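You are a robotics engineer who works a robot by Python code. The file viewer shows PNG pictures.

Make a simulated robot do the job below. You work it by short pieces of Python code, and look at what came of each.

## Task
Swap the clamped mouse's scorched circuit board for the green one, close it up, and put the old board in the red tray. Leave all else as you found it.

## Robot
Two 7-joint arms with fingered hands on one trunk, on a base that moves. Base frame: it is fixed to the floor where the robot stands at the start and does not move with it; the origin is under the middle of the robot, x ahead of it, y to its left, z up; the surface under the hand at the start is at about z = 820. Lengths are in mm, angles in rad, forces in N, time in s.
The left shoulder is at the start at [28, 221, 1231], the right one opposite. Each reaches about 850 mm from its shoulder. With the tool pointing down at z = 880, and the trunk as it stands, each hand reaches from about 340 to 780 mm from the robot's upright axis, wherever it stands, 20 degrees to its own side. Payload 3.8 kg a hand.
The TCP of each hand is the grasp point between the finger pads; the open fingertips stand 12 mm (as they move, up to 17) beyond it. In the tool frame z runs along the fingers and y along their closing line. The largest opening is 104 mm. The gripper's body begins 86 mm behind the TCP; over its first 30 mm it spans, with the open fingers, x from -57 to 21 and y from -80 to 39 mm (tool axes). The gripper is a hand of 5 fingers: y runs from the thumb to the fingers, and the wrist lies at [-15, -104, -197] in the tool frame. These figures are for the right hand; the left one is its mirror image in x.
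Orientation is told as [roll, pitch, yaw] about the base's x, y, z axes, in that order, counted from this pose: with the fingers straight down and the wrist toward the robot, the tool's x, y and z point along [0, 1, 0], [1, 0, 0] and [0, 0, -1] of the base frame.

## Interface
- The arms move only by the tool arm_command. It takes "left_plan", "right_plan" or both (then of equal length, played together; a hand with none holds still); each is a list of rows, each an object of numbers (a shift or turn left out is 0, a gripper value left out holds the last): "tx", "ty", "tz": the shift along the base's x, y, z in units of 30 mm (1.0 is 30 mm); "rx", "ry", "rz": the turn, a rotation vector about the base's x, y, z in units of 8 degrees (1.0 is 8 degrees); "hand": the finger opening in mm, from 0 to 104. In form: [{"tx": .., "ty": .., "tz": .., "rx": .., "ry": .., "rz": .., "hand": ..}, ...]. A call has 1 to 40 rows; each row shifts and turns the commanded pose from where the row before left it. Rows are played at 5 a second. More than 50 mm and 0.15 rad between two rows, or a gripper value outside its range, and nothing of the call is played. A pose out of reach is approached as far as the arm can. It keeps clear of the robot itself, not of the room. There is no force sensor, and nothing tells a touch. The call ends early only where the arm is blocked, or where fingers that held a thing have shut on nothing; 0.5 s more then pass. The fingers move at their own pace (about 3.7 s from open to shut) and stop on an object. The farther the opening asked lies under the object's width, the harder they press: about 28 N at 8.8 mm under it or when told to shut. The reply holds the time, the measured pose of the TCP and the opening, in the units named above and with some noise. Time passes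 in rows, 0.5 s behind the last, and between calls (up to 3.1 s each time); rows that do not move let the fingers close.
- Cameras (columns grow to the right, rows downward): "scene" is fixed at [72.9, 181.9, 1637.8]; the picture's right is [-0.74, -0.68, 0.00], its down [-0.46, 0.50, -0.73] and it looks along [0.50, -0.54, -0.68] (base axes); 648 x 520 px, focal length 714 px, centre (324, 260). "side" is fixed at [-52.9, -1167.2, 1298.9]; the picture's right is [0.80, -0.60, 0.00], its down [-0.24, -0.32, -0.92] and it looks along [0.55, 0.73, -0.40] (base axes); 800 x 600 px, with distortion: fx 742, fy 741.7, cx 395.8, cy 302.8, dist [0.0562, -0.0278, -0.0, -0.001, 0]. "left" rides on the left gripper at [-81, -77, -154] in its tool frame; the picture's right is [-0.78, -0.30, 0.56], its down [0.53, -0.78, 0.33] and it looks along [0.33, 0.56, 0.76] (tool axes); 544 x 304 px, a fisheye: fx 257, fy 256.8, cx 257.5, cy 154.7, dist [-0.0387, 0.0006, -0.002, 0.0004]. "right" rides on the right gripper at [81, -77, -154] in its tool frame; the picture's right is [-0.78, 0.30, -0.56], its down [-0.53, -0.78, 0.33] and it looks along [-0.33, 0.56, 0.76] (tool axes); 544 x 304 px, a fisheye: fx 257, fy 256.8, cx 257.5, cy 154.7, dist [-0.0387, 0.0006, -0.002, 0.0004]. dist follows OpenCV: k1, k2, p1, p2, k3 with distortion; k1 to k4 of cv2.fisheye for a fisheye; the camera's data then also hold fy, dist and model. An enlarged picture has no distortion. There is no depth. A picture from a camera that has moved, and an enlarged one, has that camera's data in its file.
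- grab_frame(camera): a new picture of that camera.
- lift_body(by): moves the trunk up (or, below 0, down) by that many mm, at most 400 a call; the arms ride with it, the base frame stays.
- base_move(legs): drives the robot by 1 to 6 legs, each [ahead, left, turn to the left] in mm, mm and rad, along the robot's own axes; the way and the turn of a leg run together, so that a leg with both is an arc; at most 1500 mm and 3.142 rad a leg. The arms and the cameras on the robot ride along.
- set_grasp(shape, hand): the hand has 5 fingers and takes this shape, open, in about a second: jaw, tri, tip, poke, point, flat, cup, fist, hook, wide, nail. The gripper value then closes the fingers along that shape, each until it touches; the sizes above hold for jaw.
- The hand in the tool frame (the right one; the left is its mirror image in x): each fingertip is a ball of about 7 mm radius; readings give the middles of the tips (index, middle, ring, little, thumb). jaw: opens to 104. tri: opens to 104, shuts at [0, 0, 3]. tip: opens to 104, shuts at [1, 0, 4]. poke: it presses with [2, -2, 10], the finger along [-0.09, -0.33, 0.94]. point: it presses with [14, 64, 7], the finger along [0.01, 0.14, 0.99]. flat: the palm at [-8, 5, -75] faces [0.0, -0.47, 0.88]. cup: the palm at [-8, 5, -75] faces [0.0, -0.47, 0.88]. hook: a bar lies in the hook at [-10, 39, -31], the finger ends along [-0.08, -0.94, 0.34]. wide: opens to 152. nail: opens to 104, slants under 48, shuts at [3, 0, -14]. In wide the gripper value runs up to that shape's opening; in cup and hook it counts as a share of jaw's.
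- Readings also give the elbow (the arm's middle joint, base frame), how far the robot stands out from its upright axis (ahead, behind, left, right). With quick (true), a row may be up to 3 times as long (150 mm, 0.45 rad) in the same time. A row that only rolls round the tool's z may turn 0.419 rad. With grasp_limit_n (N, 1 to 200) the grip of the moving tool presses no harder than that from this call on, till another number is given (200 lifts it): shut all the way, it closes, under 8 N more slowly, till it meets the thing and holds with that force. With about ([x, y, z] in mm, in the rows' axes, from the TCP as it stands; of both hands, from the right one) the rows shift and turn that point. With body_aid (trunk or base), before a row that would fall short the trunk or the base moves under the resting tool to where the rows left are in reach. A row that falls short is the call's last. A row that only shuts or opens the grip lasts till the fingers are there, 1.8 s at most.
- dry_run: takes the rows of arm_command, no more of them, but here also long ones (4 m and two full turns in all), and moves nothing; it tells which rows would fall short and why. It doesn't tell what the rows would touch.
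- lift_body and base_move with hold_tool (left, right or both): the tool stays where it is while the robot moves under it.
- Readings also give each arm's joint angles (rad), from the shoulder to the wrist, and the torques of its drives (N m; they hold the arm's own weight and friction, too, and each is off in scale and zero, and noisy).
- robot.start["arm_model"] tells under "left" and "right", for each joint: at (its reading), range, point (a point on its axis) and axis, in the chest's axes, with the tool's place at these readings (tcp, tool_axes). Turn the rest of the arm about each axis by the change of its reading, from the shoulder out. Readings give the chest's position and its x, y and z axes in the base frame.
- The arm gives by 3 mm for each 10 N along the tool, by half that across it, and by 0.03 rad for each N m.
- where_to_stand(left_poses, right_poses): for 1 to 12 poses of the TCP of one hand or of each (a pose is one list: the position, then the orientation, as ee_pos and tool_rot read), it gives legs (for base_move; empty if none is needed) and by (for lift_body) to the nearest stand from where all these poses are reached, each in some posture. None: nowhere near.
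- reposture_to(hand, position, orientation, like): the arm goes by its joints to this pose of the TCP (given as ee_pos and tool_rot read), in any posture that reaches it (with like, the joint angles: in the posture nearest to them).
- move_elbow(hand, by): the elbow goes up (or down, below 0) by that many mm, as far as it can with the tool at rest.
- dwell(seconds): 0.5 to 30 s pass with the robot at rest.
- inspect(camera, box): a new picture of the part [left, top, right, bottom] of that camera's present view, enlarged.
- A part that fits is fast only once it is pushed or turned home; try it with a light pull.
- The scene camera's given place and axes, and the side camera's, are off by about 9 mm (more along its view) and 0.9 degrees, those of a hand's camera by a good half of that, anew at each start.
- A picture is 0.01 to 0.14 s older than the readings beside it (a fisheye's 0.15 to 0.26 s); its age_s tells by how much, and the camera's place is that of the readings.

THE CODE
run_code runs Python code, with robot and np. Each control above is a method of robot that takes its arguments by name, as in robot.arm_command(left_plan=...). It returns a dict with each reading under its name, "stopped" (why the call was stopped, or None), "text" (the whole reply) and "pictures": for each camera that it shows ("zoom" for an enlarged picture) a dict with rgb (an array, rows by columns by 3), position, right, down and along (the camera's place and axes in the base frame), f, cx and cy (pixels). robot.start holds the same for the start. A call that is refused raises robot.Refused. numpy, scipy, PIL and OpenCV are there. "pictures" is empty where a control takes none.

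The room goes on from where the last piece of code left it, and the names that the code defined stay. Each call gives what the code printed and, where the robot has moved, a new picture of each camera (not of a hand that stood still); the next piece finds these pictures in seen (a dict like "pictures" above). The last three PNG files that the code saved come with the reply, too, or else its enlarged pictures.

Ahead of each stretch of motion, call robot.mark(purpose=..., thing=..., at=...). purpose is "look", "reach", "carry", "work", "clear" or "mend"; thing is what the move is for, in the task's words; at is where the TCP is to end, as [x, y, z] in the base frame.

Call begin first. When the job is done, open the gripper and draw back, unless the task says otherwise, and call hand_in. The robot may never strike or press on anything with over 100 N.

Request:
begin()

```text
The code runs in /workdir/runs/start0.
time_s: 0.0
left_ee_pos: [596.3, -20.7, 1044.9]
left_tool_rot: [-0.001, 0.001, 0.0]
left_width: 103.8
left_shape: jaw
left_fingertips: [[-5.3, 58.0, 3.0], [10.8, 59.1, 3.4], [28.4, 60.5, -0.2], [43.0, 56.9, -19.7], [0.3, -60.0, 2.4]]
left_joint angles: [1.571, 0.271, -1.454, 1.377, -2.231, 1.367, -2.007]
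left_joint torques: [17.2, 0.23, 8.02, 1.11, -0.91, -0.3, 0.13]
left_elbow: [317.2, 273.8, 1214.9]
right_ee_pos: [321.7, -452.1, 1000.0]
right_tool_rot: [0.003, -0.001, -0.001]
right_width: 103.8
right_shape: jaw
right_fingertips: [[6.2, 58.6, 2.9], [-10.5, 59.1, 3.8], [-27.8, 58.1, -0.2], [-42.3, 57.0, -19.3], [0.2, -58.9, 2.4]]
right_joint angles: [0.131, 2.548, -0.89, 2.288, 1.143, 0.141, 0.986]
right_joint torques: [4.3, 9.32, 3.09, -3.46, 0.18, 0.42, 0.01]
right_elbow: [33.5, -400.7, 1459.7]
trunk travel left (down, up): [-304.0, 152.0]
robot x, y, heading: [-1.0, 0.1, 0.004]
stands out: [672.0, 316.0, 339.0, 518.0]
chest position: [-11.8, 0.5, 1234.0]
chest axes: [[0.998, 0.0, -0.0624], [0.0, 1.0, 0.0001], [0.0624, -0.0001, 0.998]]
at 0 s; pictures: scene, right, left, side
```

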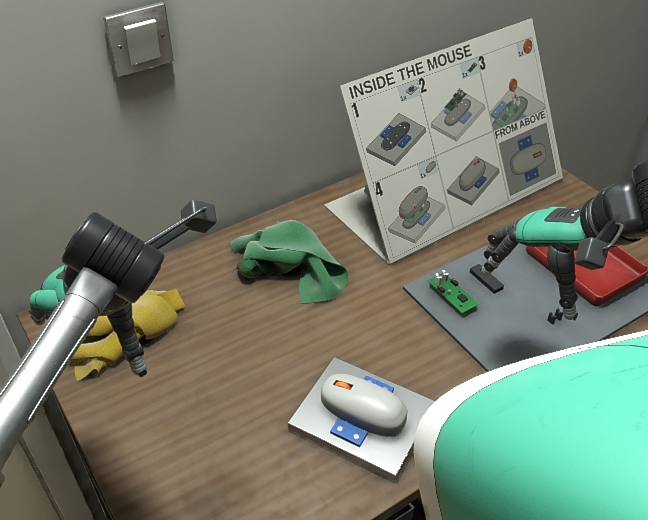

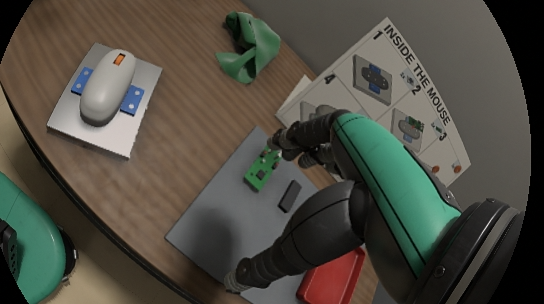

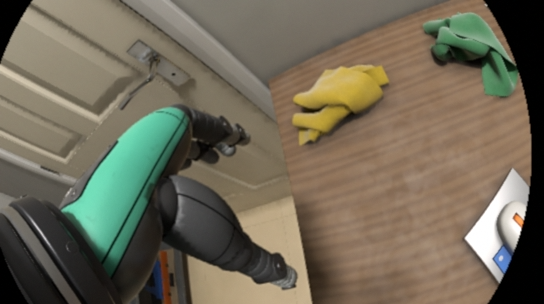

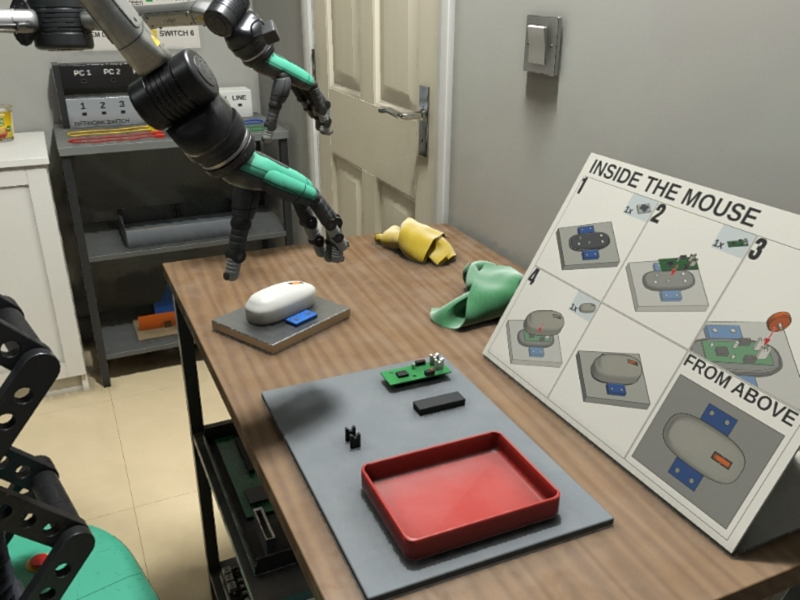

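```python
from PIL import Image
import json
print(robot.start.keys())
print(json.dumps(robot.start['arm_model'],default=str)[:4000])
def zoom(cam,box,name=None):
    r=robot.inspect(camera=cam,box=box)
    p=r['pictures']['zoom']
    if name: Image.fromarray(p['rgb']).save(name)
    return p
z1=zoom('side',[480,140,800,560],'z1.png')
z2=zoom('scene',[335,10,570,270],'z2.png')
z3=zoom('side',[200,250,360,370],'z3.png')
print({k:(v if k!='rgb' else v.shape) for k,v in z1.items()})
```

```text
dict_keys(['stopped', 'text', 'time_s', 'left_ee_pos', 'left_tool_rot', 'left_width', 'left_shape', 'left_fingertips', 'left_joint angles', 'left_joint torques', 'left_elbow', 'right_ee_pos', 'right_tool_rot', 'right_width', 'right_shape', 'right_fingertips', 'right_joint angles', 'right_joint torques', 'right_elbow', 'trunk travel left (down, up)', 'robot x, y, heading', 'stands out', 'chest position', 'chest axes', 'pictures', 'arm_model'])
{"left": {"at": [1.56992, 0.2707, -1.45299, 1.37724, -2.22983, 1.36659, -2.00678], "range": [[-1.15192, 2.96706], [-0.40143, 2.56563], [-2.56563, 2.56563], [0.03491, 2.51327], [-2.86234, 2.86234], [-2.00713, 2.00713], [-3.00197, 3.00197]], "point": [[39.8, 152.2, 0.2], [39.8, 221.2, 0.2], [124.2, 244.6, 0.2], [329.0, 271.0, 3.5], [402.3, 191.0, 14.9], [501.7, -6.9, 40.6], [537.5, -6.9, -1.2]], "axis": [[0.0, -1.0, 0.0001], [0.0007, 0.0001, 1.0], [-0.9636, -0.2673, 0.0007], [0.0308, -0.1133, -0.9931], [-0.446, 0.8876, -0.1151], [0.6883, 0.4223, 0.5898], [-0.6507, 0.0, 0.7593]], "slides": [false, false, false, false, false, false, false], "tcp": [618.3, -21.9, -149.7], "tool_axes": [[0.0, 1.0, 0.0], [0.998, 0.0, 0.0627], [0.0627, 0.0, -0.998]]}, "right": {"at": [0.13142, 2.54888, -0.88942, 2.28882, 1.14406, 0.1419, 0.98541], "range": [[-1.15192, 2.96706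], [-0.40143, 2.56563], [-2.56563, 2.56563], [0.03491, 2.51327], [-2.86234, 2.86234], [-2.00713, 2.00713], [-3.00197, 3.00197]], "point": [[39.7, -152.0, 0.3], [39.7, -221.0, 0.3], [30.2, -269.9, 72.3], [28.1, -403.1, 230.1], [100.3, -440.5, 157.5], [230.7, -466.8, -21.6], [266.5, -466.8, -63.3]], "axis": [[0.0, -1.0, 0.0001], [-0.9914, 0.0, -0.1312], [-0.1088, -0.5585, 0.8224], [0.7239, 0.5224, 0.4506], [0.5847, -0.1179, -0.8027], [0.633, -0.5525, 0.5422], [0.6506, 0.0, -0.7595]], "slides": [false, false, false, false, false, false, false], "tcp": [347.3, -451.8, -211.9], "tool_axes": [[0.0, 1.0, 0.0], [0.998, 0.0, 0.0625], [0.0625, 0.0, -0.998]]}}
{'position': array([  -52.9, -1167.2,  1298.9]), 'right': array([ 0.7977, -0.6031,  0.    ]), 'down': array([-0.2416, -0.3196, -0.9162]), 'along': array([ 0.5525,  0.7309, -0.4007]), 'f': 1067.9, 'cx': 223.3, 'cy': 233.7, 'age_s': 0.061, 'rgb': (602, 800, 3)}
at 0 s; pictures: z1.png, z2.png, z3.png
```

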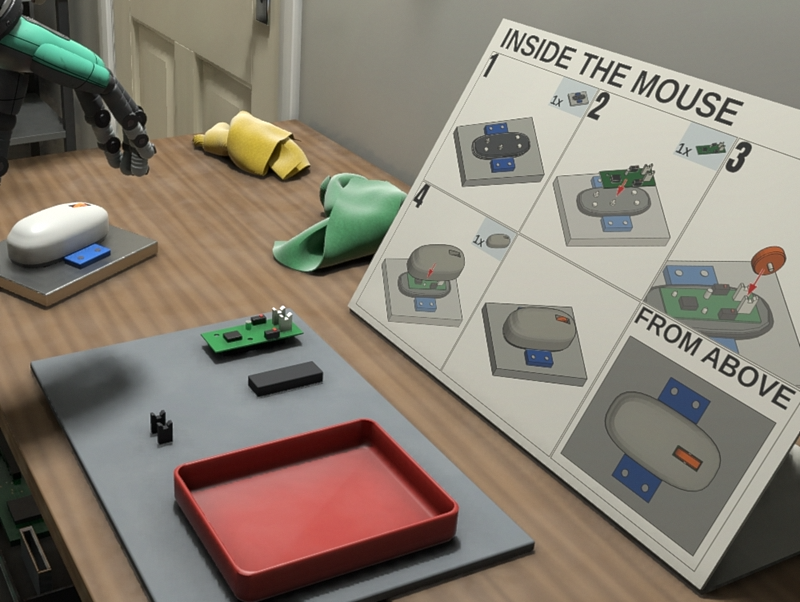

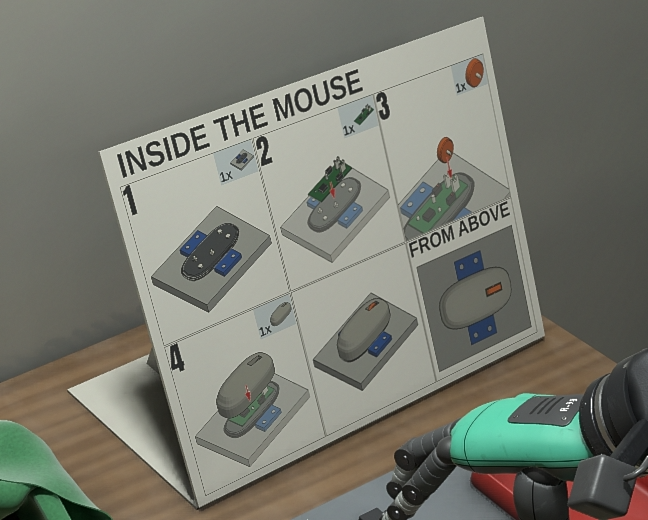

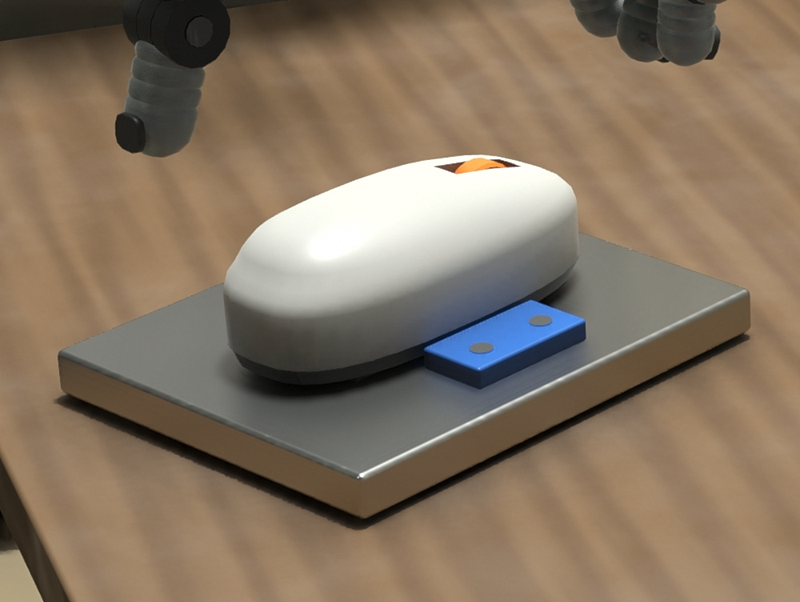

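```python
z1=zoom('side',[540,180,670,280],'z1.png')
z2=zoom('side',[610,225,740,325],'z2.png')
z3=zoom('side',[675,290,800,385],'z3.png')
```

```text
at 0 s; pictures: z1.png, z2.png, z3.png
```

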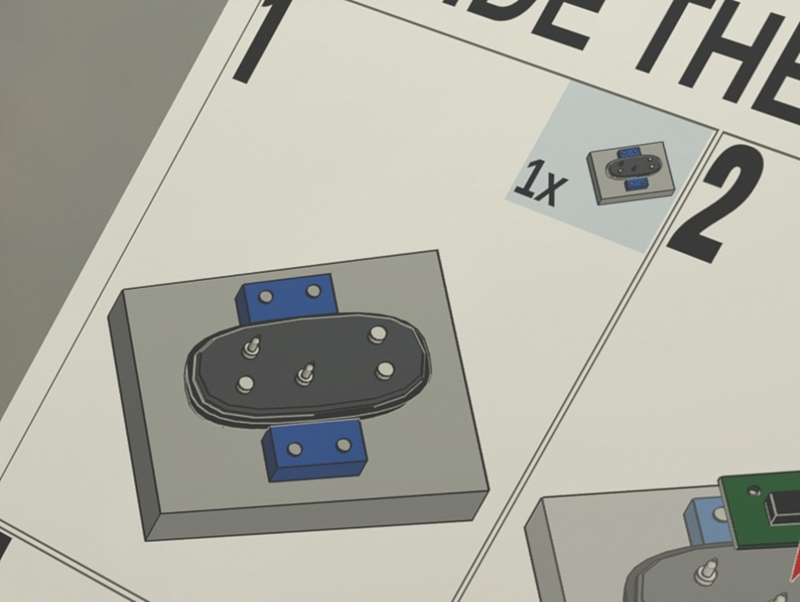

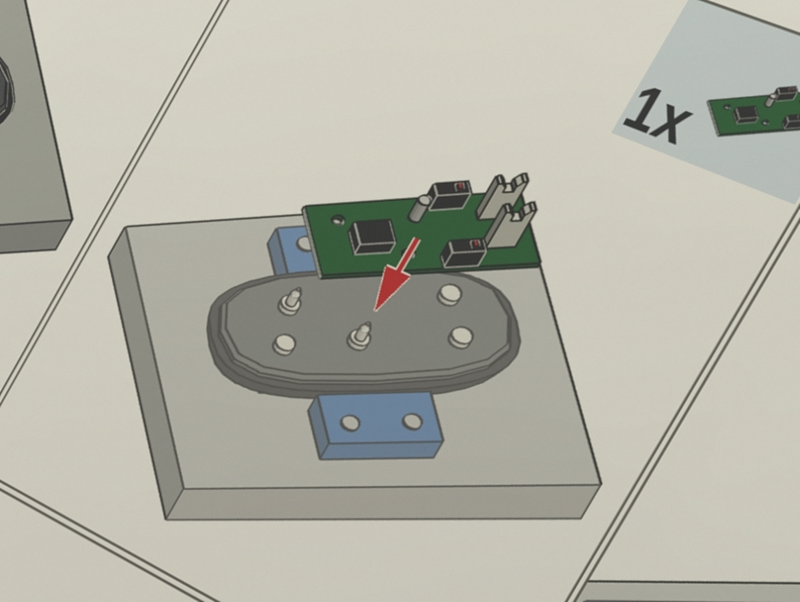

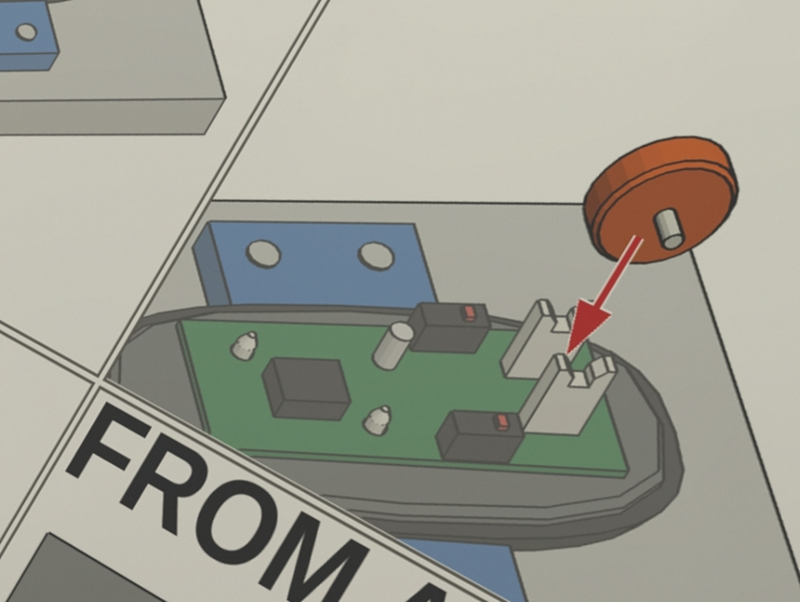

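```python
z1=zoom('side',[365,335,485,425],'z1.png')
z2=zoom('side',[300,400,410,480],'z2.png')
z3=zoom('scene',[415,245,515,325],'z3.png')
```

```text
at 0 s; pictures: z1.png, z2.png, z3.png
```

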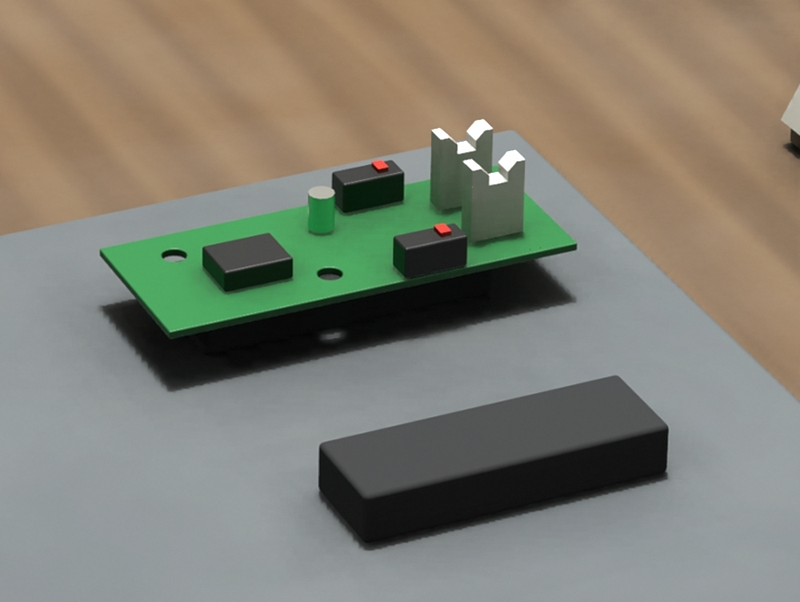

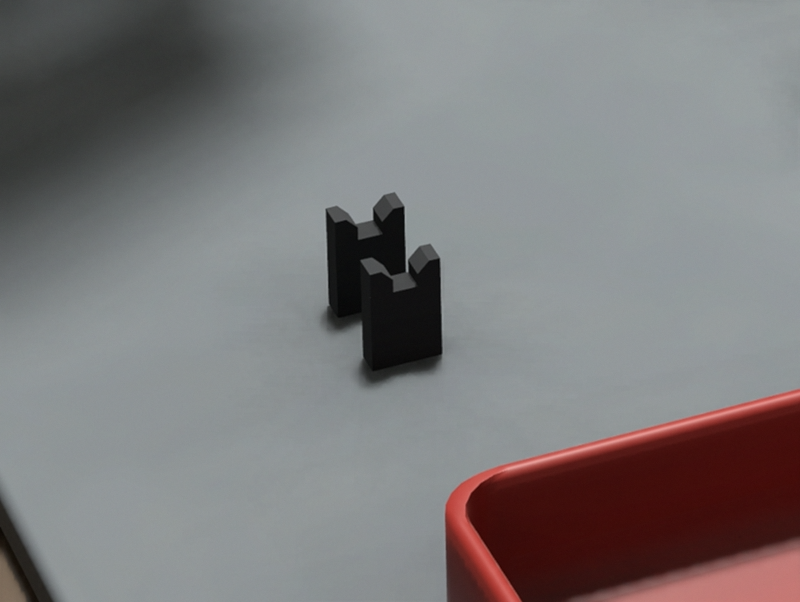

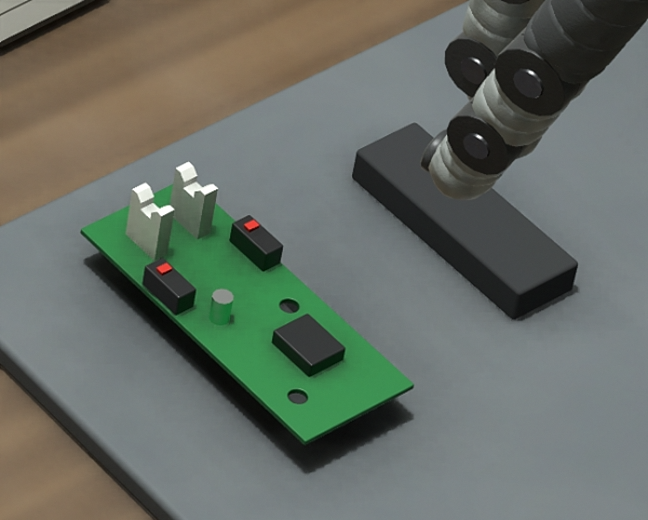

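```python
zb_side=z1; zs_side=z2; zb_scene=z3
zm_scene=zoom('scene',[280,350,440,485],'z1.png')
z2=zoom('side',[490,270,670,420],'z2.png')
z3=zoom('side',[620,365,800,525],'z3.png')
```

```text
at 0 s; pictures: z1.png, z2.png, z3.png
```

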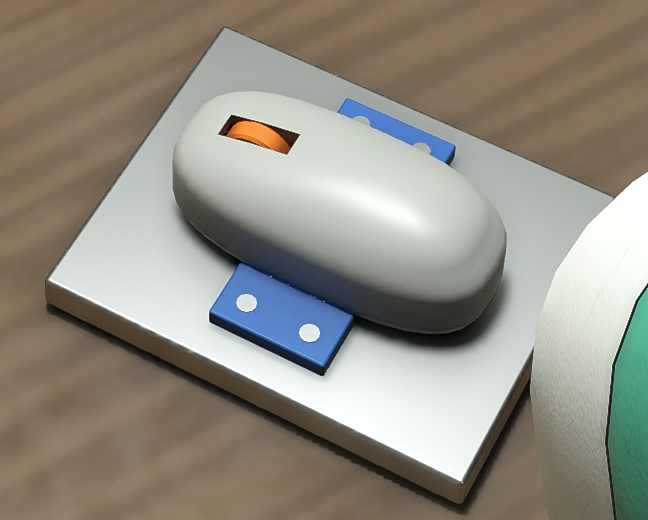

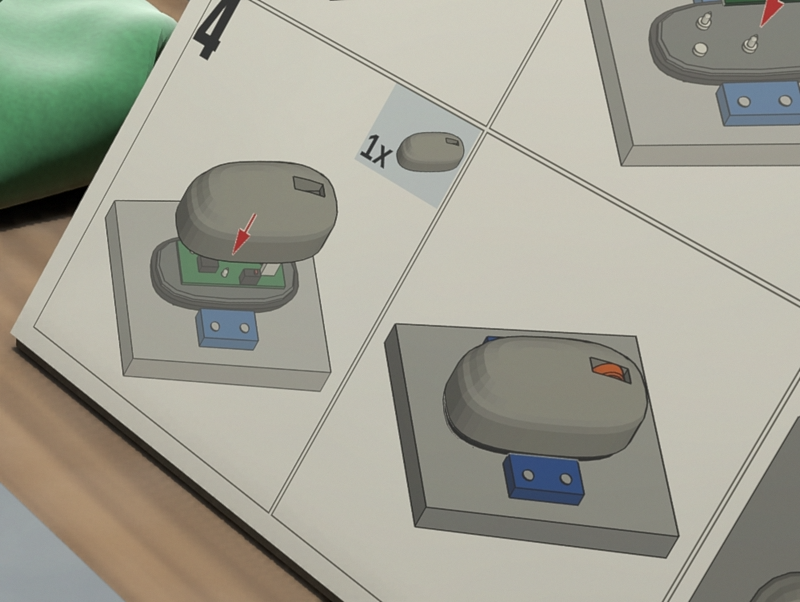

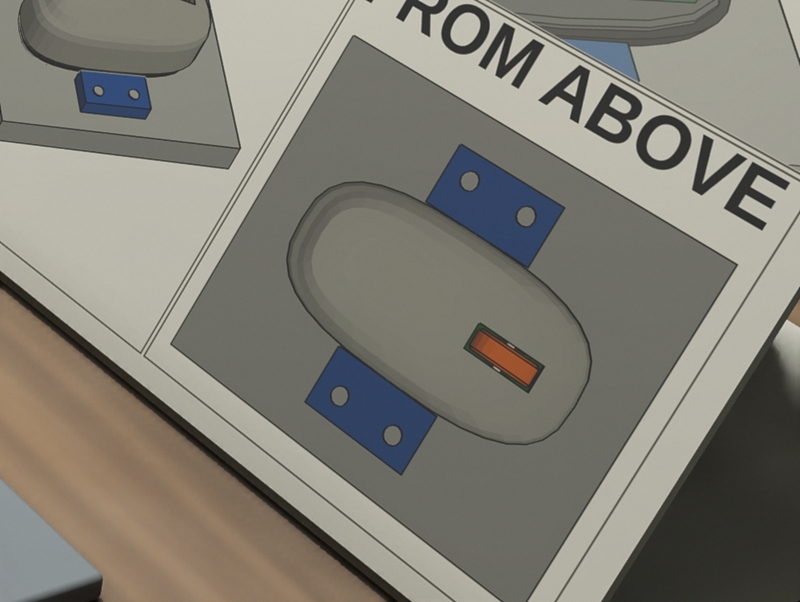

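```python
zm_r=zoom('right',[20,30,200,170],'z1.png')
zb_r=zoom('right',[220,130,320,220],'z2.png')
zt_scene=zoom('scene',[510,220,648,340],'z3.png')
for z in (zm_r,zb_r,zt_scene): print({k:(v if k!='rgb' else v.shape) for k,v in z.items()})
for c,z in robot.start['pictures'].items(): print(c,{k:(v if k!='rgb' else v.shape) for k,v in z.items()})
```

```text
{'position': array([ 245.1, -369.7, 1154.2]), 'right': array([ 0.2957, -0.7761,  0.5569]), 'down': array([-0.7775, -0.5343, -0.3316]), 'along': array([ 0.555 , -0.335 , -0.7614]), 'f': 363.2, 'cx': 626.7, 'cy': 419.8, 'age_s': 0.211, 'rgb': (544, 544, 3)}
{'position': array([ 245.1, -369.7, 1154.2]), 'right': array([ 0.2957, -0.7761,  0.5569]), 'down': array([-0.7775, -0.5343, -0.3316]), 'along': array([ 0.555 , -0.335 , -0.7614]), 'f': 1339.7, 'cx': 201.8, 'cy': 159.1, 'age_s': 0.211, 'rgb': (544, 544, 3)}
{'position': array([  72.9,  181.9, 1637.8]), 'right': array([-0.7368, -0.6761,  0.    ]), 'down': array([-0.4602,  0.5016, -0.7326]), 'along': array([ 0.4953, -0.5398, -0.6807]), 'f': 3095.5, 'cx': -756.0, 'cy': 173.3, 'age_s': 0.096, 'rgb': (520, 648, 3)}
scene {'position': array([  72.9,  181.9, 1637.8]), 'right': array([-0.7368, -0.6761,  0.    ]), 'down': array([-0.4602,  0.5016, -0.7326]), 'along': array([ 0.4953, -0.5398, -0.6807]), 'f': 714.3, 'cx': 324.0, 'cy': 260.0, 'age_s': 0.096, 'rgb': (520, 648, 3)}
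right {'position': array([ 245.1, -369.7, 1154.2]), 'right': array([ 0.2957, -0.7761,  0.5569]), 'down': array([-0.7775, -0.5343, -0.3316]), 'along': array([ 0.555 , -0.335 , -0.7614]), 'f': 257.0, 'cx': 257.5, 'cy': 154.7, 'fy': 256.8, 'dist': array([-0.0387,  0.0006, -0.002 ,  0.0004]), 'model': 'fisheye', 'age_s': 0.211, 'rgb': (304, 544, 3)}
left {'position': array([ 519. , -103.4, 1198.7]), 'right': array([-0.2956, -0.7759, -0.5573]), 'down': array([-0.7768,  0.5347, -0.3326]), 'along': array([ 0.556 ,  0.3346, -0.7608]), 'f': 257.0, 'cx': 257.5, 'cy': 154.7, 'fy': 256.8, 'dist': array([-0.0387,  0.0006, -0.002 ,  0.0004]), 'model': 'fisheye', 'age_s': 0.183, 'rgb': (304, 544, 3)}
side {'position': array([  -52.9, -1167.2,  1298.9]), 'right': array([ 0.7977, -0.6031,  0.    ]), 'down': array([-0.2416, -0.3196, -0.9162]), 'along': array([ 0.5525,  0.7309, -0.4007]), 'f': 742.0, 'cx': 395.8, 'cy': 302.8, 'fy': 741.7, 'dist': array([ 0.0562, -0.0278, -0.    , -0.001 ,  0.    ]), 'model': 'radial', 'age_s': 0.061, 'rgb': (600, 800, 3)}
at 0 s; pictures: z1.png, z2.png, z3.png
```

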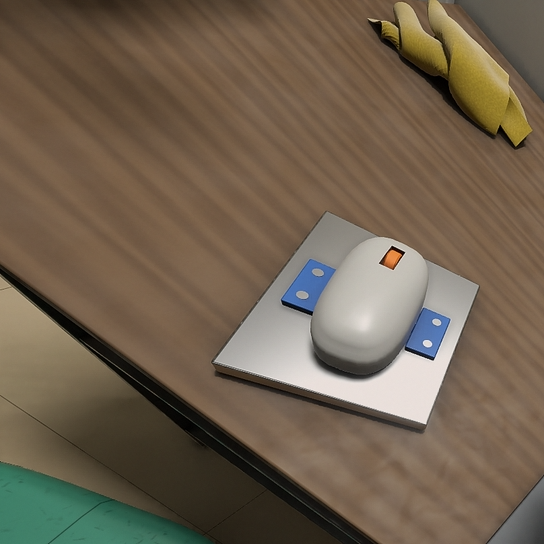

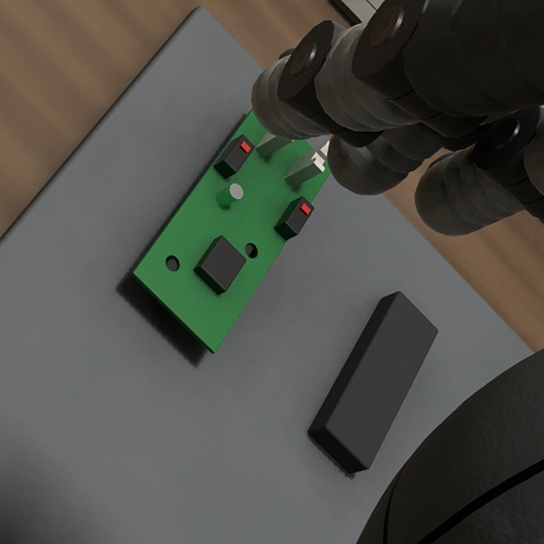

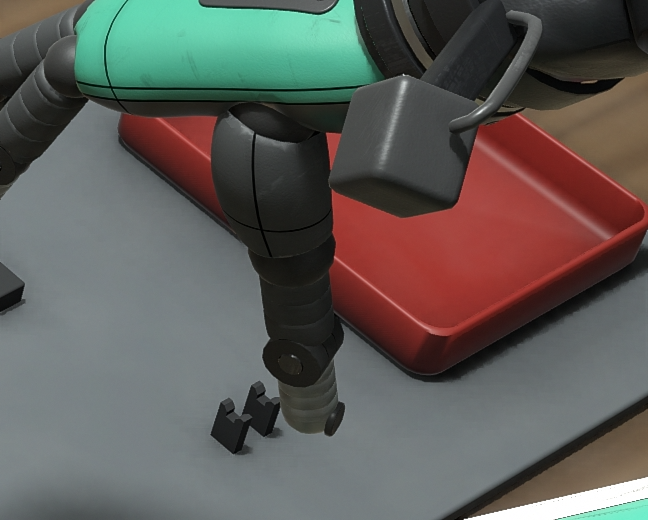

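```python
import cv2
from scipy.spatial.transform import Rotation as Rot
from scipy.optimize import least_squares
np.set_printoptions(precision=2,suppress=True,linewidth=160)
def ray(p,uv):
    u,v=uv
    if p.get('model')=='fisheye':
        K=np.array([[p['f'],0,p['cx']],[0,p['fy'],p['cy']],[0,0,1]])
        x,y=cv2.fisheye.undistortPoints(np.array([[[u,v]]],float),K,np.array(p['dist']))[0,0]
    elif p.get('model')=='radial':
        K=np.array([[p['f'],0,p['cx']],[0,p['fy'],p['cy']],[0,0,1]])
        x,y=cv2.undistortPoints(np.array([[[u,v]]],float),K,np.array(p['dist']))[0,0]
    else:
        x=(u-p['cx'])/p['f'];y=(v-p['cy'])/p['f']
    d=x*p['right']+y*p['down']+p['along']
    return np.array(p['position'],float),d/np.linalg.norm(d)
def atz(p,uv,z):
    o,d=ray(p,uv);return o+d*(z-o[2])/d[2]
def tri(*obs):
    A=np.zeros((3,3));b=np.zeros(3);rs=[ray(p,uv) for p,uv in obs]
    for o,d in rs:
        M=np.eye(3)-np.outer(d,d);A+=M;b+=M@o
    X=np.linalg.solve(A,b)
    return X,np.array([np.linalg.norm(np.cross(X-o,d)) for o,d in rs])
zm_side=zoom('side',[200,250,360,370])
obs0={
'g_RL':[(zb_side,(100,250)),(zb_scene,(305,441)),(zb_r,(133,272))],
'g_RR':[(zb_side,(169,333)),(zb_scene,(413,385)),(zb_r,(215,352))],
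'g_FR':[(zb_side,(577,244))],
'g_FL':[(zb_scene,(81,230))],
'g_h1':[(zb_side,(174,255)),(zb_scene,(297.5,396.5)),(zb_r,(172.5,263))],
'g_h2':[(zb_side,(329.5,273.5)),(zb_scene,(289,305.5)),(zb_r,(251.5,250.5))],
'g_cap':[(zb_side,(321,192)),(zb_scene,(222,297)),(zb_r,(236.5,191))],
'p_RL':[(zm_side,(59,352)),(zm_scene,(461,483)),(zm_r,(213,362))],
'p_RR':[(zm_side,(360,477)),(zm_r,(426,425))],
'p_FR':[(zm_side,(749,290)),(zm_r,(480,286))],
'p_FL':[(zm_scene,(47,280)),(zm_r,(327,211))],
's_RR':[(zm_side,(481,348)),(zm_r,(427,344))],
's_FR':[(zm_side,(540,321)),(zm_r,(436.5,322))],
's_RL':[(zm_scene,(309.5,332.5)),(zm_r,(302,295))],
's_FL':[(zm_scene,(246.5,302.5)),(zm_r,(318,272))],
}
obs0['p_FR'].append((zm_scene,(224,27)))
for k,o in obs0.items():
    if len(o)>1: print(k,*tri(*o))
```

```text
g_RL [ 422.19 -500.97  844.81] [3.13 5.18 3.47]
g_RR [ 414.18 -533.68  844.55] [3.04 5.49 3.59]
g_h1 [ 431.64 -511.42  845.08] [3.27 5.28 3.53]
g_h2 [ 450.39 -534.72  845.17] [3.28 5.42 3.81]
g_cap [ 460.17 -519.57  852.71] [3.34 5.3  3.73]
p_RL [ 324.57 -221.91  841.01] [1.53 1.78 0.26]
p_RR [ 357.13 -344.74  840.48] [0.87 0.87]
p_FR [ 506.07 -308.42  842.51] [3.1  2.03 2.37]
p_FL [ 473.55 -185.04  843.6 ] [0.04 0.04]
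s_RR [ 416.46 -307.66  848.4 ] [1.33 1.33]
s_FR [ 439.97 -301.49  848.23] [1.18 1.18]
s_RL [ 391.98 -226.14  850.89] [0.76 0.76]
s_FL [ 414.95 -220.53  851.38] [0.78 0.78]
at 0 s; pictures: 017_zoom.png
```

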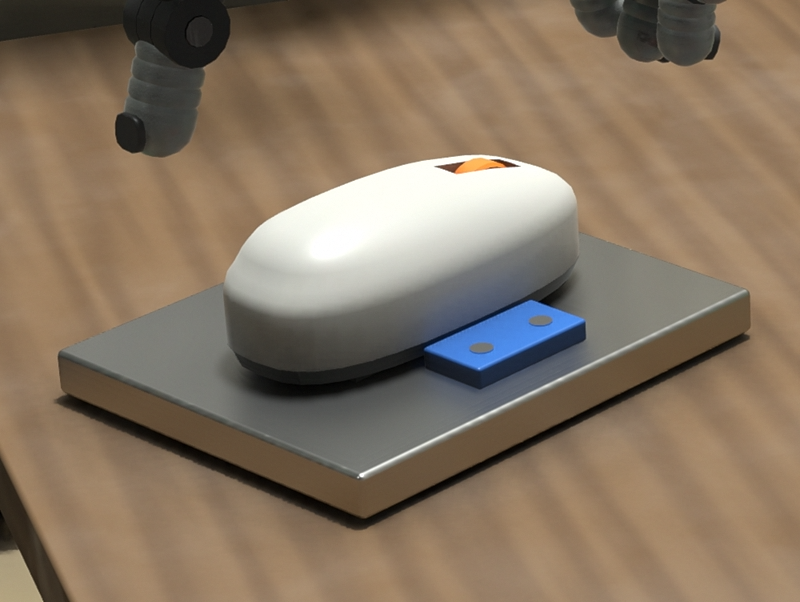

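```python
R0=np.array([[0,1,0],[1,0,0],[0,0,-1]],float).T
def Rtool(rpy): return Rot.from_euler('xyz',rpy).as_matrix()@R0
def proj(p,X):
    X=np.atleast_2d(X)-p['position']
    c=np.stack([X@p['right'],X@p['down'],X@p['along']],1)
    if p.get('model')=='fisheye':
        K=np.array([[p['f'],0,p['cx']],[0,p['fy'],p['cy']],[0,0,1]])
        return cv2.fisheye.projectPoints(c[None],np.zeros(3),np.zeros(3),K,np.array(p['dist']))[0][0]
    if p.get('model')=='radial':
        K=np.array([[p['f'],0,p['cx']],[0,p['fy'],p['cy']],[0,0,1]])
        return cv2.projectPoints(c,np.zeros(3),np.zeros(3),K,np.array(p['dist']))[0][:,0]
    return np.stack([p['cx']+p['f']*c[:,0]/c[:,2],p['cy']+p['f']*c[:,1]/c[:,2]],1)
r=robot.inspect(camera='side',box=[215,190,355,295]); print(r.keys()); print(r['text'])
zf_side=r['pictures']['zoom']
zf_scene=zoom('scene',[470,225,590,330])
zf_r=zoom('right',[200,110,350,304])
S=robot.start
def tips(S,h):
    return np.array(S[h+'_ee_pos'])+np.array(S[h+'_fingertips'])@Rtool(S[h+'_tool_rot']).T
def draw(p,X,name,rad=None):
    im=np.ascontiguousarray(p['rgb']).copy()
    for x,uv in zip(np.atleast_2d(X),proj(p,X)):
        rr=2 if rad is None else rad*p['f']/((x-p['position'])@p['along'])
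        cv2.circle(im,(int(uv[0]*16),int(uv[1]*16)),int(rr*16),(255,0,0),1,cv2.LINE_AA,4)
    Image.fromarray(im).save(name)
draw(zf_side,tips(S,'right'),'z1.png',7);draw(zf_scene,tips(S,'right'),'z2.png',7);draw(zf_r,tips(S,'right'),'z3.png',7)
r=robot.grab_frame(camera='right');print(r.keys(),r['text'])
```

```text
dict_keys(['stopped', 'text', '5.74 times; it has an f, cx and cy of its own', 'pictures'])
5.74 times; it has an f, cx and cy of its own
dict_keys(['stopped', 'text', 'taken', 'pictures']) taken
at 0 s; pictures: z1.png, z2.png, z3.png
```

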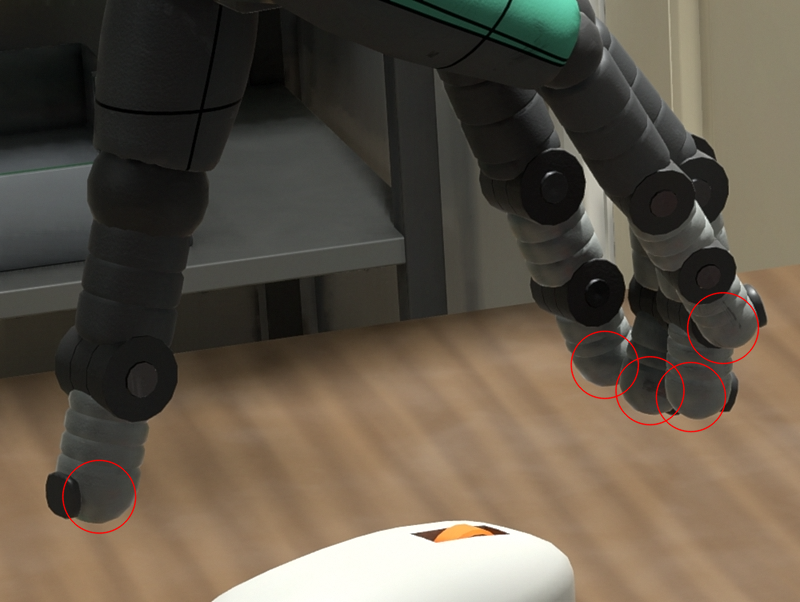

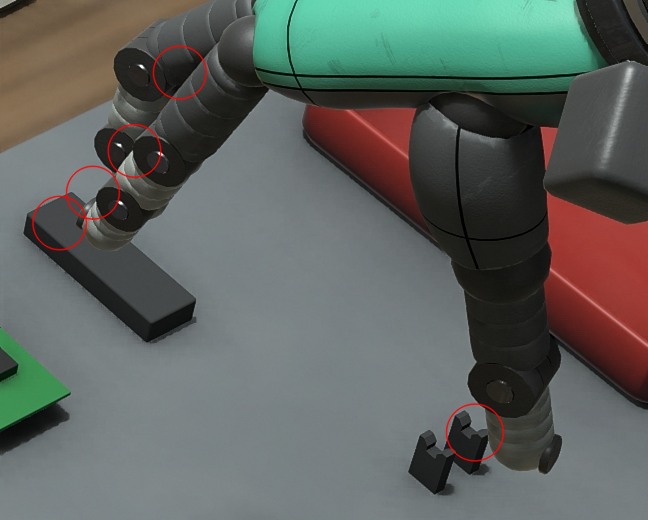

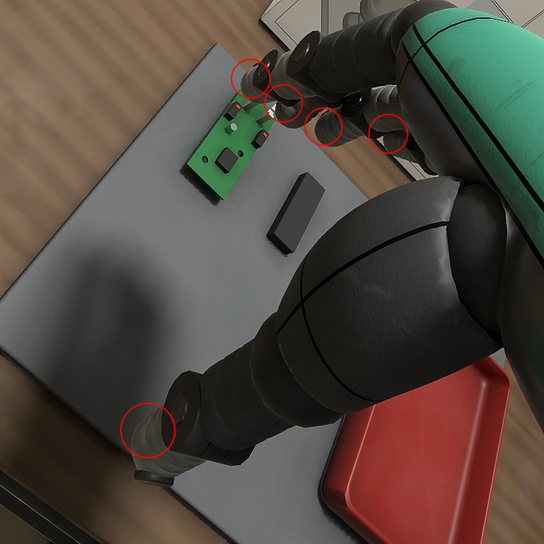

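```python
def zoom(cam,box,name=None):
    r=robot.inspect(camera=cam,box=[int(round(b)) for b in box])
    p=r['pictures']['zoom'];p['cam']=cam;p['st']=len(states)-1
    if name: Image.fromarray(p['rgb']).save(name)
    return p
states=[robot.start]
for p in (zb_side,zs_side,zm_side,zf_side): p['cam']='side';p['st']=0
for p in (zb_scene,zm_scene,zt_scene,zf_scene): p['cam']='scene';p['st']=0
for p in (zm_r,zb_r,zf_r): p['cam']='right';p['st']=0
SZ={'scene':(648,520),'side':(800,600),'left':(544,304),'right':(544,304)}
def zoomat(cam,uv,k=6,name=None):
    W,H=SZ[cam];w=W/k;h=H/k if cam in('scene','side') else w
    l=np.clip(uv[0]-w/2,0,W-w);t=np.clip(uv[1]-h/2,0,H-h)
    return zoom(cam,[l,t,l+w,t+h],name)
class Mos:
    def __init__(s,items,name,half=50,sc=2,cols=4):
        s.items=[];s.T=int(2*half*sc);s.sc=sc;s.cols=cols
        rows=(len(items)+cols-1)//cols
        im=np.zeros((rows*s.T,cols*s.T,3),np.uint8)
        for i,(p,uv,lab) in enumerate(items):
            x0=int(round(uv[0]))-half;y0=int(round(uv[1]))-half
            c=np.array(Image.fromarray(p['rgb']).crop((x0,y0,x0+2*half,y0+2*half)).resize((s.T,s.T),Image.BICUBIC))
            cv2.putText(c,lab,(2,12),0,0.4,(255,255,0),1);c[0]=255;c[:,0]=255
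            im[(i//cols)*s.T:(i//cols+1)*s.T,(i%cols)*s.T:(i%cols+1)*s.T]=c
            s.items.append((p,x0,y0))
        s.im=im;Image.fromarray(im).save(name)
    def __call__(s,x,y):
        i=int(y//s.T)*s.cols+int(x//s.T);p,x0,y0=s.items[i]
        return p,(x0+(x%s.T+.5)/s.sc-.5,y0+(y%s.T+.5)/s.sc-.5)
def item(cam,uv,lab,base=None):
    base=base or robot.start['pictures'][cam]
    p=zoomat(cam,uv);o,d=ray(base,uv)
    return p,proj(p,o+d*500)[0],cam+' '+lab
its=[item('scene',(341,85),'cTL'),item('side',(592,153),'cTL'),item('right',(387,17),'cTL'),item('scene',(389,263),'cBL'),
item('side',(483,355),'cBL'),item('right',(277,116),'cBL'),item('scene',(562,178),'cBR'),item('side',(733,552),'cBR'),
item('scene',(403,286),'mFL'),item('side',(443,355),'mFL'),item('right',(256,127),'mFL'),item('side',(262,393),'mRL'),
item('right',(165,236),'mRL'),item('scene',(532,19),'cTR'),item('right',(470,165),'cTR'),item('left',(466,238),'pFL')]
m1=Mos(its,'z1.png',half=55,sc=2)
its=[item('scene',(139,368),'Lthumb'),item('side',(270,125),'Lthumb'),item('left',(285,277),'Lthumb'),item('left',(238,137),'Lindex'),
item('side',(324,127),'Lindex'),item('left',(513,168),'pFR'),item('left',(500,258),'sFL'),item('right',(235,280),'Rthumb'),
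item('scene',(105,16),'sw'),item('side',(528,16),'sw'),item('scene',(173,61),'sw'),item('side',(556,76),'sw')]
m2=Mos(its,'z2.png',half=80,sc=1.5)
```

```text
at 0 s; pictures: z1.png, z2.png
```

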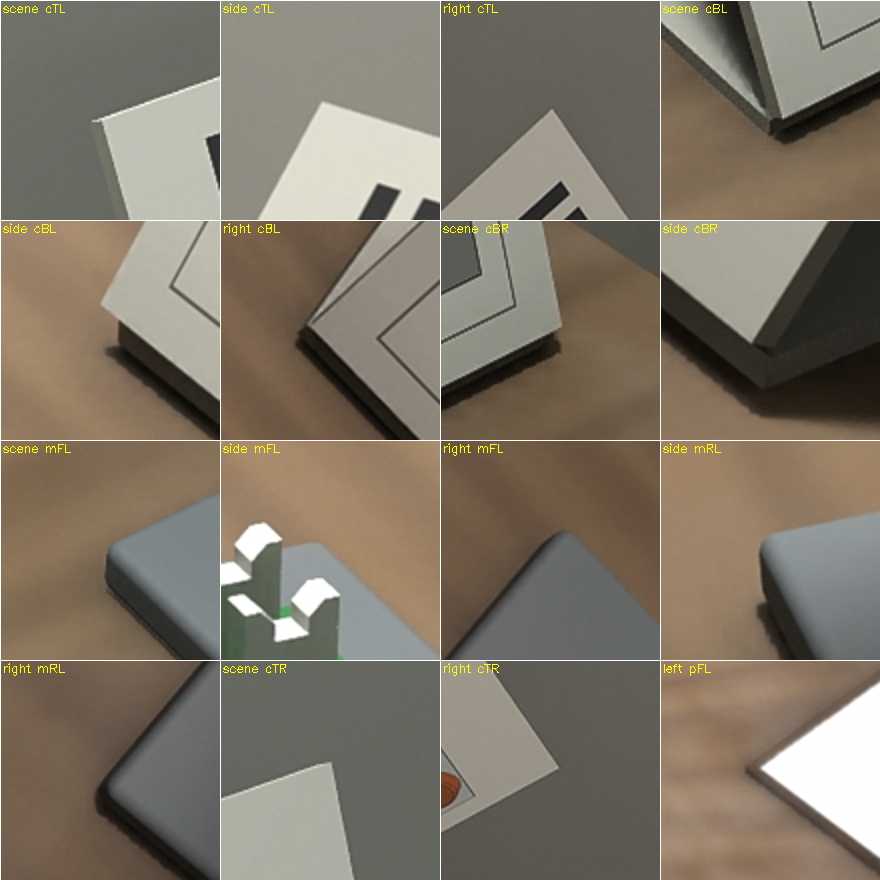

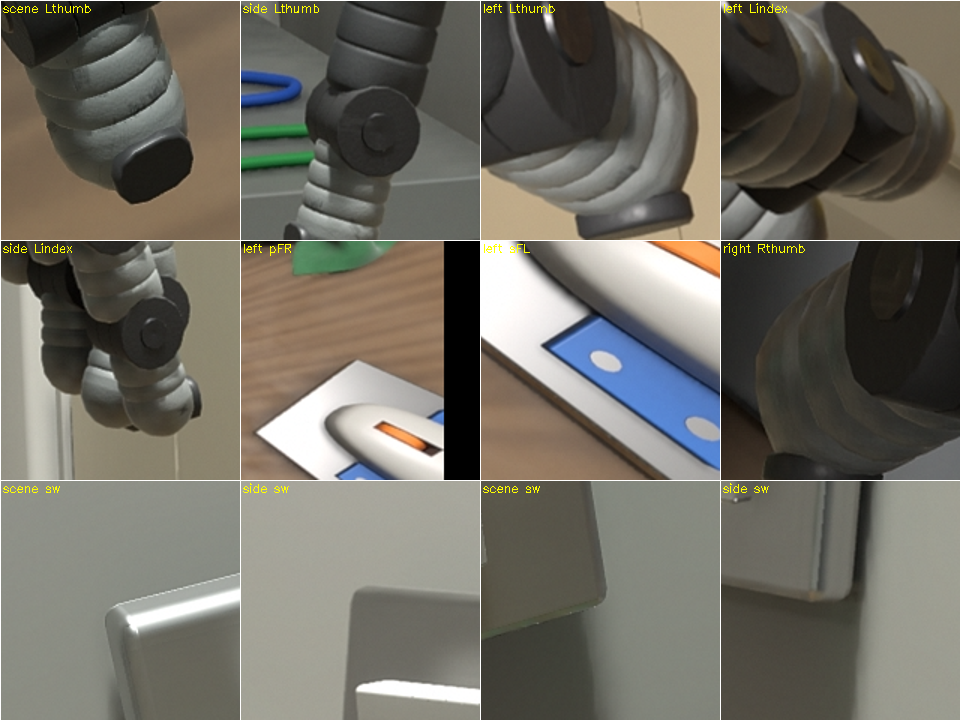

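```python
its=[item('scene',(139,368),'Lthumb'),item('side',(268,137),'Lthumb'),item('left',(287,278),'Lthumb'),item('left',(240,137),'Lindex'),
item('side',(326,130),'Lindex'),item('right',(235,282),'Rthumb'),item('right',(275,141),'Rindex'),item('right',(300,155),'Rmid ring'),
item('scene',(569,313),'Rthumb'),item('scene',(488,266),'Rindex'),item('side',(231,273),'Rthumb'),item('side',(327,252),'Rindex')]
m3=Mos(its,'z2.png',half=80,sc=1.5)
its=[item('scene',(118,46),'screwL'),item('scene',(162,36),'screwR'),item('side',(530,45),'screwL'),item('side',(552,45),'screwR')]
m4=Mos(its,'z3.png',half=80,sc=1.5)
```

```text
at 0 s; pictures: z2.png, z3.png
```

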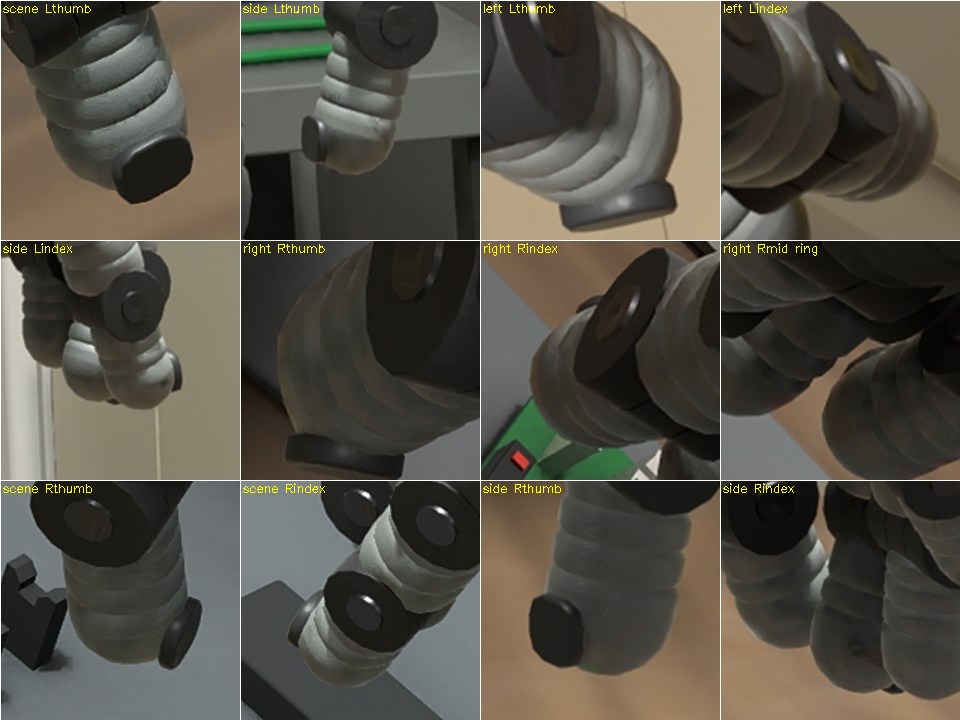

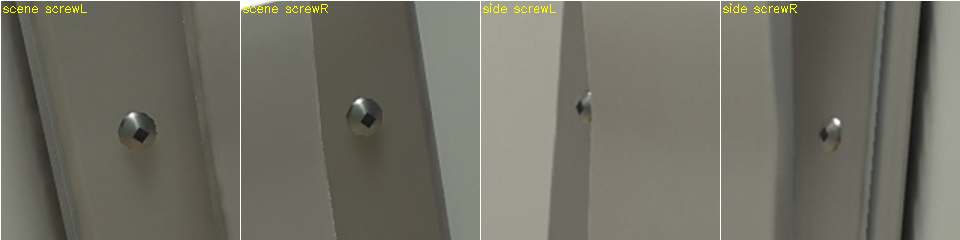

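```python
OBS=[]  # (name,pic,uv,sig)
PRI={}  # name->(xyz,sig)
def add(name,*os,sig=1.5):
    for p,uv in os: OBS.append((name,p,np.array(uv,float),sig))
for k,o in obs0.items(): add(k,*o,sig=2.5 if k[0]=='p' else 1.2)
add('cTL',m1(103,121),m1(322,101),m1(552,109),sig=1)
add('cBL',m1(779,119),m1(100,303),m1(307,327),sig=1.5)
add('cBLi',m1(823,48),m1(171,286),m1(378,338),sig=1)
add('cBR',m1(562,325),m1(753,345),sig=1)
add('cTR',m1(331,763),m1(559,768),sig=1)
add('p_FL',m1(758,768),sig=4); add('p_FR',m2(357,360),sig=2)
add('s_FL',m2(605,361));add('s_RL',m2(703,429))
add('swL',m4(141,135),m4(580,107),sig=1);add('swR',m4(368,120),m4(825,135),sig=1)
def addtip(h,i,*os,sig=3):
    st=os[0][0]['st'];n=f'tip_{h}{i}_{st}';PRI[n]=(tips(states[st],h)[i],0.8);add(n,*os,sig=sig)
addtip('left',4,m3(115,127),m3(357,137));addtip('left',4,m3(595,120),sig=9)
addtip('left',0,m3(138,377));addtip('left',0,m3(868,135),sig=6)
addtip('right',4,m3(127,608),m3(614,617));addtip('right',4,m3(375,370),sig=9)
addtip('right',0,m3(346,642),m3(778,601));addtip('right',0,m3(598,377),sig=6)
addtip('right',1,m3(859,645));addtip('right',2,m3(931,651));addtip('right',2,m3(888,415),sig=6)
LEVEL=[['g_RL','g_RR','g_FR','g_FL','g_h1','g_h2'],['p_RL','p_RR','p_FR','p_FL'],['s_RR','s_FR','s_RL','s_FL'],['cBL','cBR'],['cTL','cTR']]
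CAMS=['scene','side','left','right']
CE={c:np.zeros(6) for c in CAMS}; PE={}; PT={}
def Rc(p): 
    U,_,V=np.linalg.svd(np.array([p['right'],p['down'],p['along']]).T);return U@V
def cal(p,e=None):
    if e is None: e=CE[p['cam']]+PE.get((p['cam'],p['st']),0)
    R=Rc(p);R2=R@Rot.from_rotvec(e[:3]/1000).as_matrix()
    q=dict(p);q['position']=np.array(p['position'])+R@e[3:];q['right'],q['down'],q['along']=R2.T
    return q
EXTRA=[]
def BA(verbose=True):
    names=sorted({o[0] for o in OBS})
    for n in names:
        if n not in PT:
            os=[(cal(o[1]),o[2]) for o in OBS if o[0]==n]
            PT[n]=PRI[n][0] if n in PRI else (tri(*os)[0] if len(os)>1 else atz(*os[0],845))
    pes=sorted({(o[1]['cam'],o[1]['st']) for o in OBS if o[1]['cam'] in('left','right')})
    ni={n:i for i,n in enumerate(names)}
    Rs=np.array([Rc(o[1]) for o in OBS]);Ps=np.array([o[1]['position'] for o in OBS])
    ci=np.array([CAMS.index(o[1]['cam']) for o in OBS]);pi=np.array([ni[o[0]] for o in OBS])
    ei=np.array([pes.index((o[1]['cam'],o[1]['st'])) if (o[1]['cam'],o[1]['st']) in pes else len(pes) for o in OBS])
    F=np.array([o[1]['f'] for o in OBS]);UV=np.array([o[2]-[o[1]['cx'],o[1]['cy']] for o in OBS]);SG=np.array([o[3] for o in OBS])
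    def un(x): return x[:24].reshape(4,6),x[24:24+6*len(pes)].reshape(-1,6),x[24+6*len(pes):].reshape(-1,3)
    def rp(x):
        ce,pe,pt=un(x);e=ce[ci]+np.vstack([pe,np.zeros(6)])[ei]
        c=np.einsum('nji,nj->ni',Rs,pt[pi]-Ps)-e[:,3:]
        c=Rot.from_rotvec(-e[:,:3]/1000).apply(c)
        return F[:,None]*c[:,:2]/c[:,2:]-UV
    sc=np.array([[10]*3+[6,6,10]]*2+[[6]*3+[3.5,3.5,6]]*2)
    def f(x):
        ce,pe,pt=un(x);r=[(rp(x)/SG[:,None]).ravel(),(ce/sc).ravel(),(pe/np.array([PSIG[0]]*3+[PSIG[1]]*3)).ravel()]
        for n,(X,s) in PRI.items():
            if n in ni: r.append((pt[ni[n]]-X)/s)
        for L in LEVEL:
            z=pt[[ni[n] for n in L if n in ni],2];r.append((z-z.mean())/0.15)
        for g in EXTRA: r.append(g(lambda n:pt[ni[n]]))
        return np.concatenate(r)
    x0=np.concatenate([np.ravel([CE[c] for c in CAMS]),np.ravel([PE.get(k,np.zeros(6)) for k in pes]),np.ravel([PT[n] for n in names])])
    s=least_squares(f,x0,loss='soft_l1',f_scale=2)
    ce,pe,pt=un(s.x)
    for c,e in zip(CAMS,ce): CE[c]=e
    for k,e in zip(pes,pe): PE[k]=e
    for n,X in zip(names,pt): PT[n]=X
    sd=un(np.sqrt(np.diag(np.linalg.pinv(s.jac.T@s.jac))))
    res=np.linalg.norm(rp(s.x),axis=1)
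    print('cost',s.cost,len(s.fun)-len(s.x))
    for c,e,d in zip(CAMS,ce,sd[0]): print(c,e,d)
    for n in names:
        if verbose is True or (verbose and any(n.startswith(v) for v in verbose)): print(n,PT[n],sd[2][ni[n]],res[pi==ni[n]])
PSIG=[0.7,0.2]
BA()
```

```text
cost 16.671564553110137 92
scene [ -5.28 -15.17 -17.24   0.45  -1.73  -6.42] [2.52 2.35 1.8  2.17 2.24 2.01]
side [-3.7  -5.41 -2.04  3.94 -1.64  4.13] [1.56 2.16 2.54 2.09 1.46 2.49]
left [-3.67  8.91  2.41 -2.41  0.47 -0.88] [5.53 5.83 3.25 1.46 1.44 2.04]
right [ 8.17 -0.57  2.65 -3.45 -0.35  1.79] [3.12 2.31 1.97 0.8  1.   0.82]
cBL [ 586.83 -514.26  825.8 ] [1.03 0.85 0.95] [0.91 0.18 1.52]
cBLi [ 588.09 -524.33  831.82] [0.99 0.83 0.88] [0.38 0.22 0.37]
cBR [ 502.96 -927.23  825.84] [1.54 1.54 0.99] [0.46 0.12]
cTL [ 733.79 -544.79 1086.06] [1.07 1.03 1.11] [0.59 0.45 0.18]
cTR [ 649.8  -956.96 1086.06] [1.58 2.09 1.14] [0.1  0.26]
g_FL [ 510.02 -514.73  839.71] [0.94 0.89 0.66] [0.]
g_FR [ 502.49 -547.98  839.71] [1.06 0.9  0.66] [0.]
g_RL [ 428.75 -495.45  839.67] [0.75 0.67 0.65] [0.45 0.19 0.49]
g_RR [ 420.87 -528.28  839.66] [0.77 0.72 0.65] [0.7  0.53 0.52]
g_cap [ 467.48 -513.72  847.32] [0.79 0.72 0.69] [0.4  0.67 0.59]
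g_h1 [ 438.5  -505.84  839.75] [0.77 0.69 0.65] [0.66 0.39 0.07]
g_h2 [ 457.71 -529.01  839.76] [0.81 0.74 0.66] [0.57 0.22 0.33]
p_FL [ 480.38 -176.39  835.7 ] [1.13 1.02 0.79] [0.44 0.5  1.17]
p_FR [ 512.81 -299.97  835.7 ] [1.02 0.92 0.78] [0.53 1.03 0.49 0.5 ]
p_RL [ 327.4 -215.8  835.7] [0.87 0.93 0.78] [1.49 0.97 1.49]
p_RR [ 359.28 -340.04  835.71] [1.07 1.37 0.79] [0.28 0.52]
s_FL [ 420.97 -213.44  843.84] [0.76 0.69 0.73] [0.25 0.41 0.19]
s_FR [ 442.1  -296.62  843.84] [0.91 0.95 0.73] [0.21 0.5 ]
s_RL [ 397.62 -219.46  843.84] [0.75 0.69 0.73] [0.17 0.24 0.2 ]
s_RR [ 418.85 -302.7   843.85] [0.86 0.93 0.73] [0.08 0.1 ]
swL [ 886.65 -272.25 1193.89] [1.35 1.11 1.33] [0.12 0.14]
swR [ 873.73 -332.99 1193.73] [1.31 1.09 1.34] [0.26 0.29]
tip_left0_0 [ 654.47  -26.13 1042.08] [0.72 0.73 0.68] [1.24 4.92]
tip_left4_0 [ 536.58  -20.75 1042.88] [0.67 0.73 0.65] [ 2.02  2.53 16.63]
tip_right0_0 [ 379.54 -445.35  997.09] [0.59 0.61 0.54] [0.86 4.08 1.41]
tip_right1_0 [ 380.51 -462.65  995.82] [0.64 0.73 0.61] [1.36]
tip_right2_0 [ 380.49 -479.81  999.98] [0.64 0.64 0.56] [1.21 5.56]
tip_right4_0 [ 262.61 -452.31  997.65] [0.59 0.64 0.57] [ 0.96  1.68 11.02]
at 0 s; pictures: none, as the robot has not moved
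```

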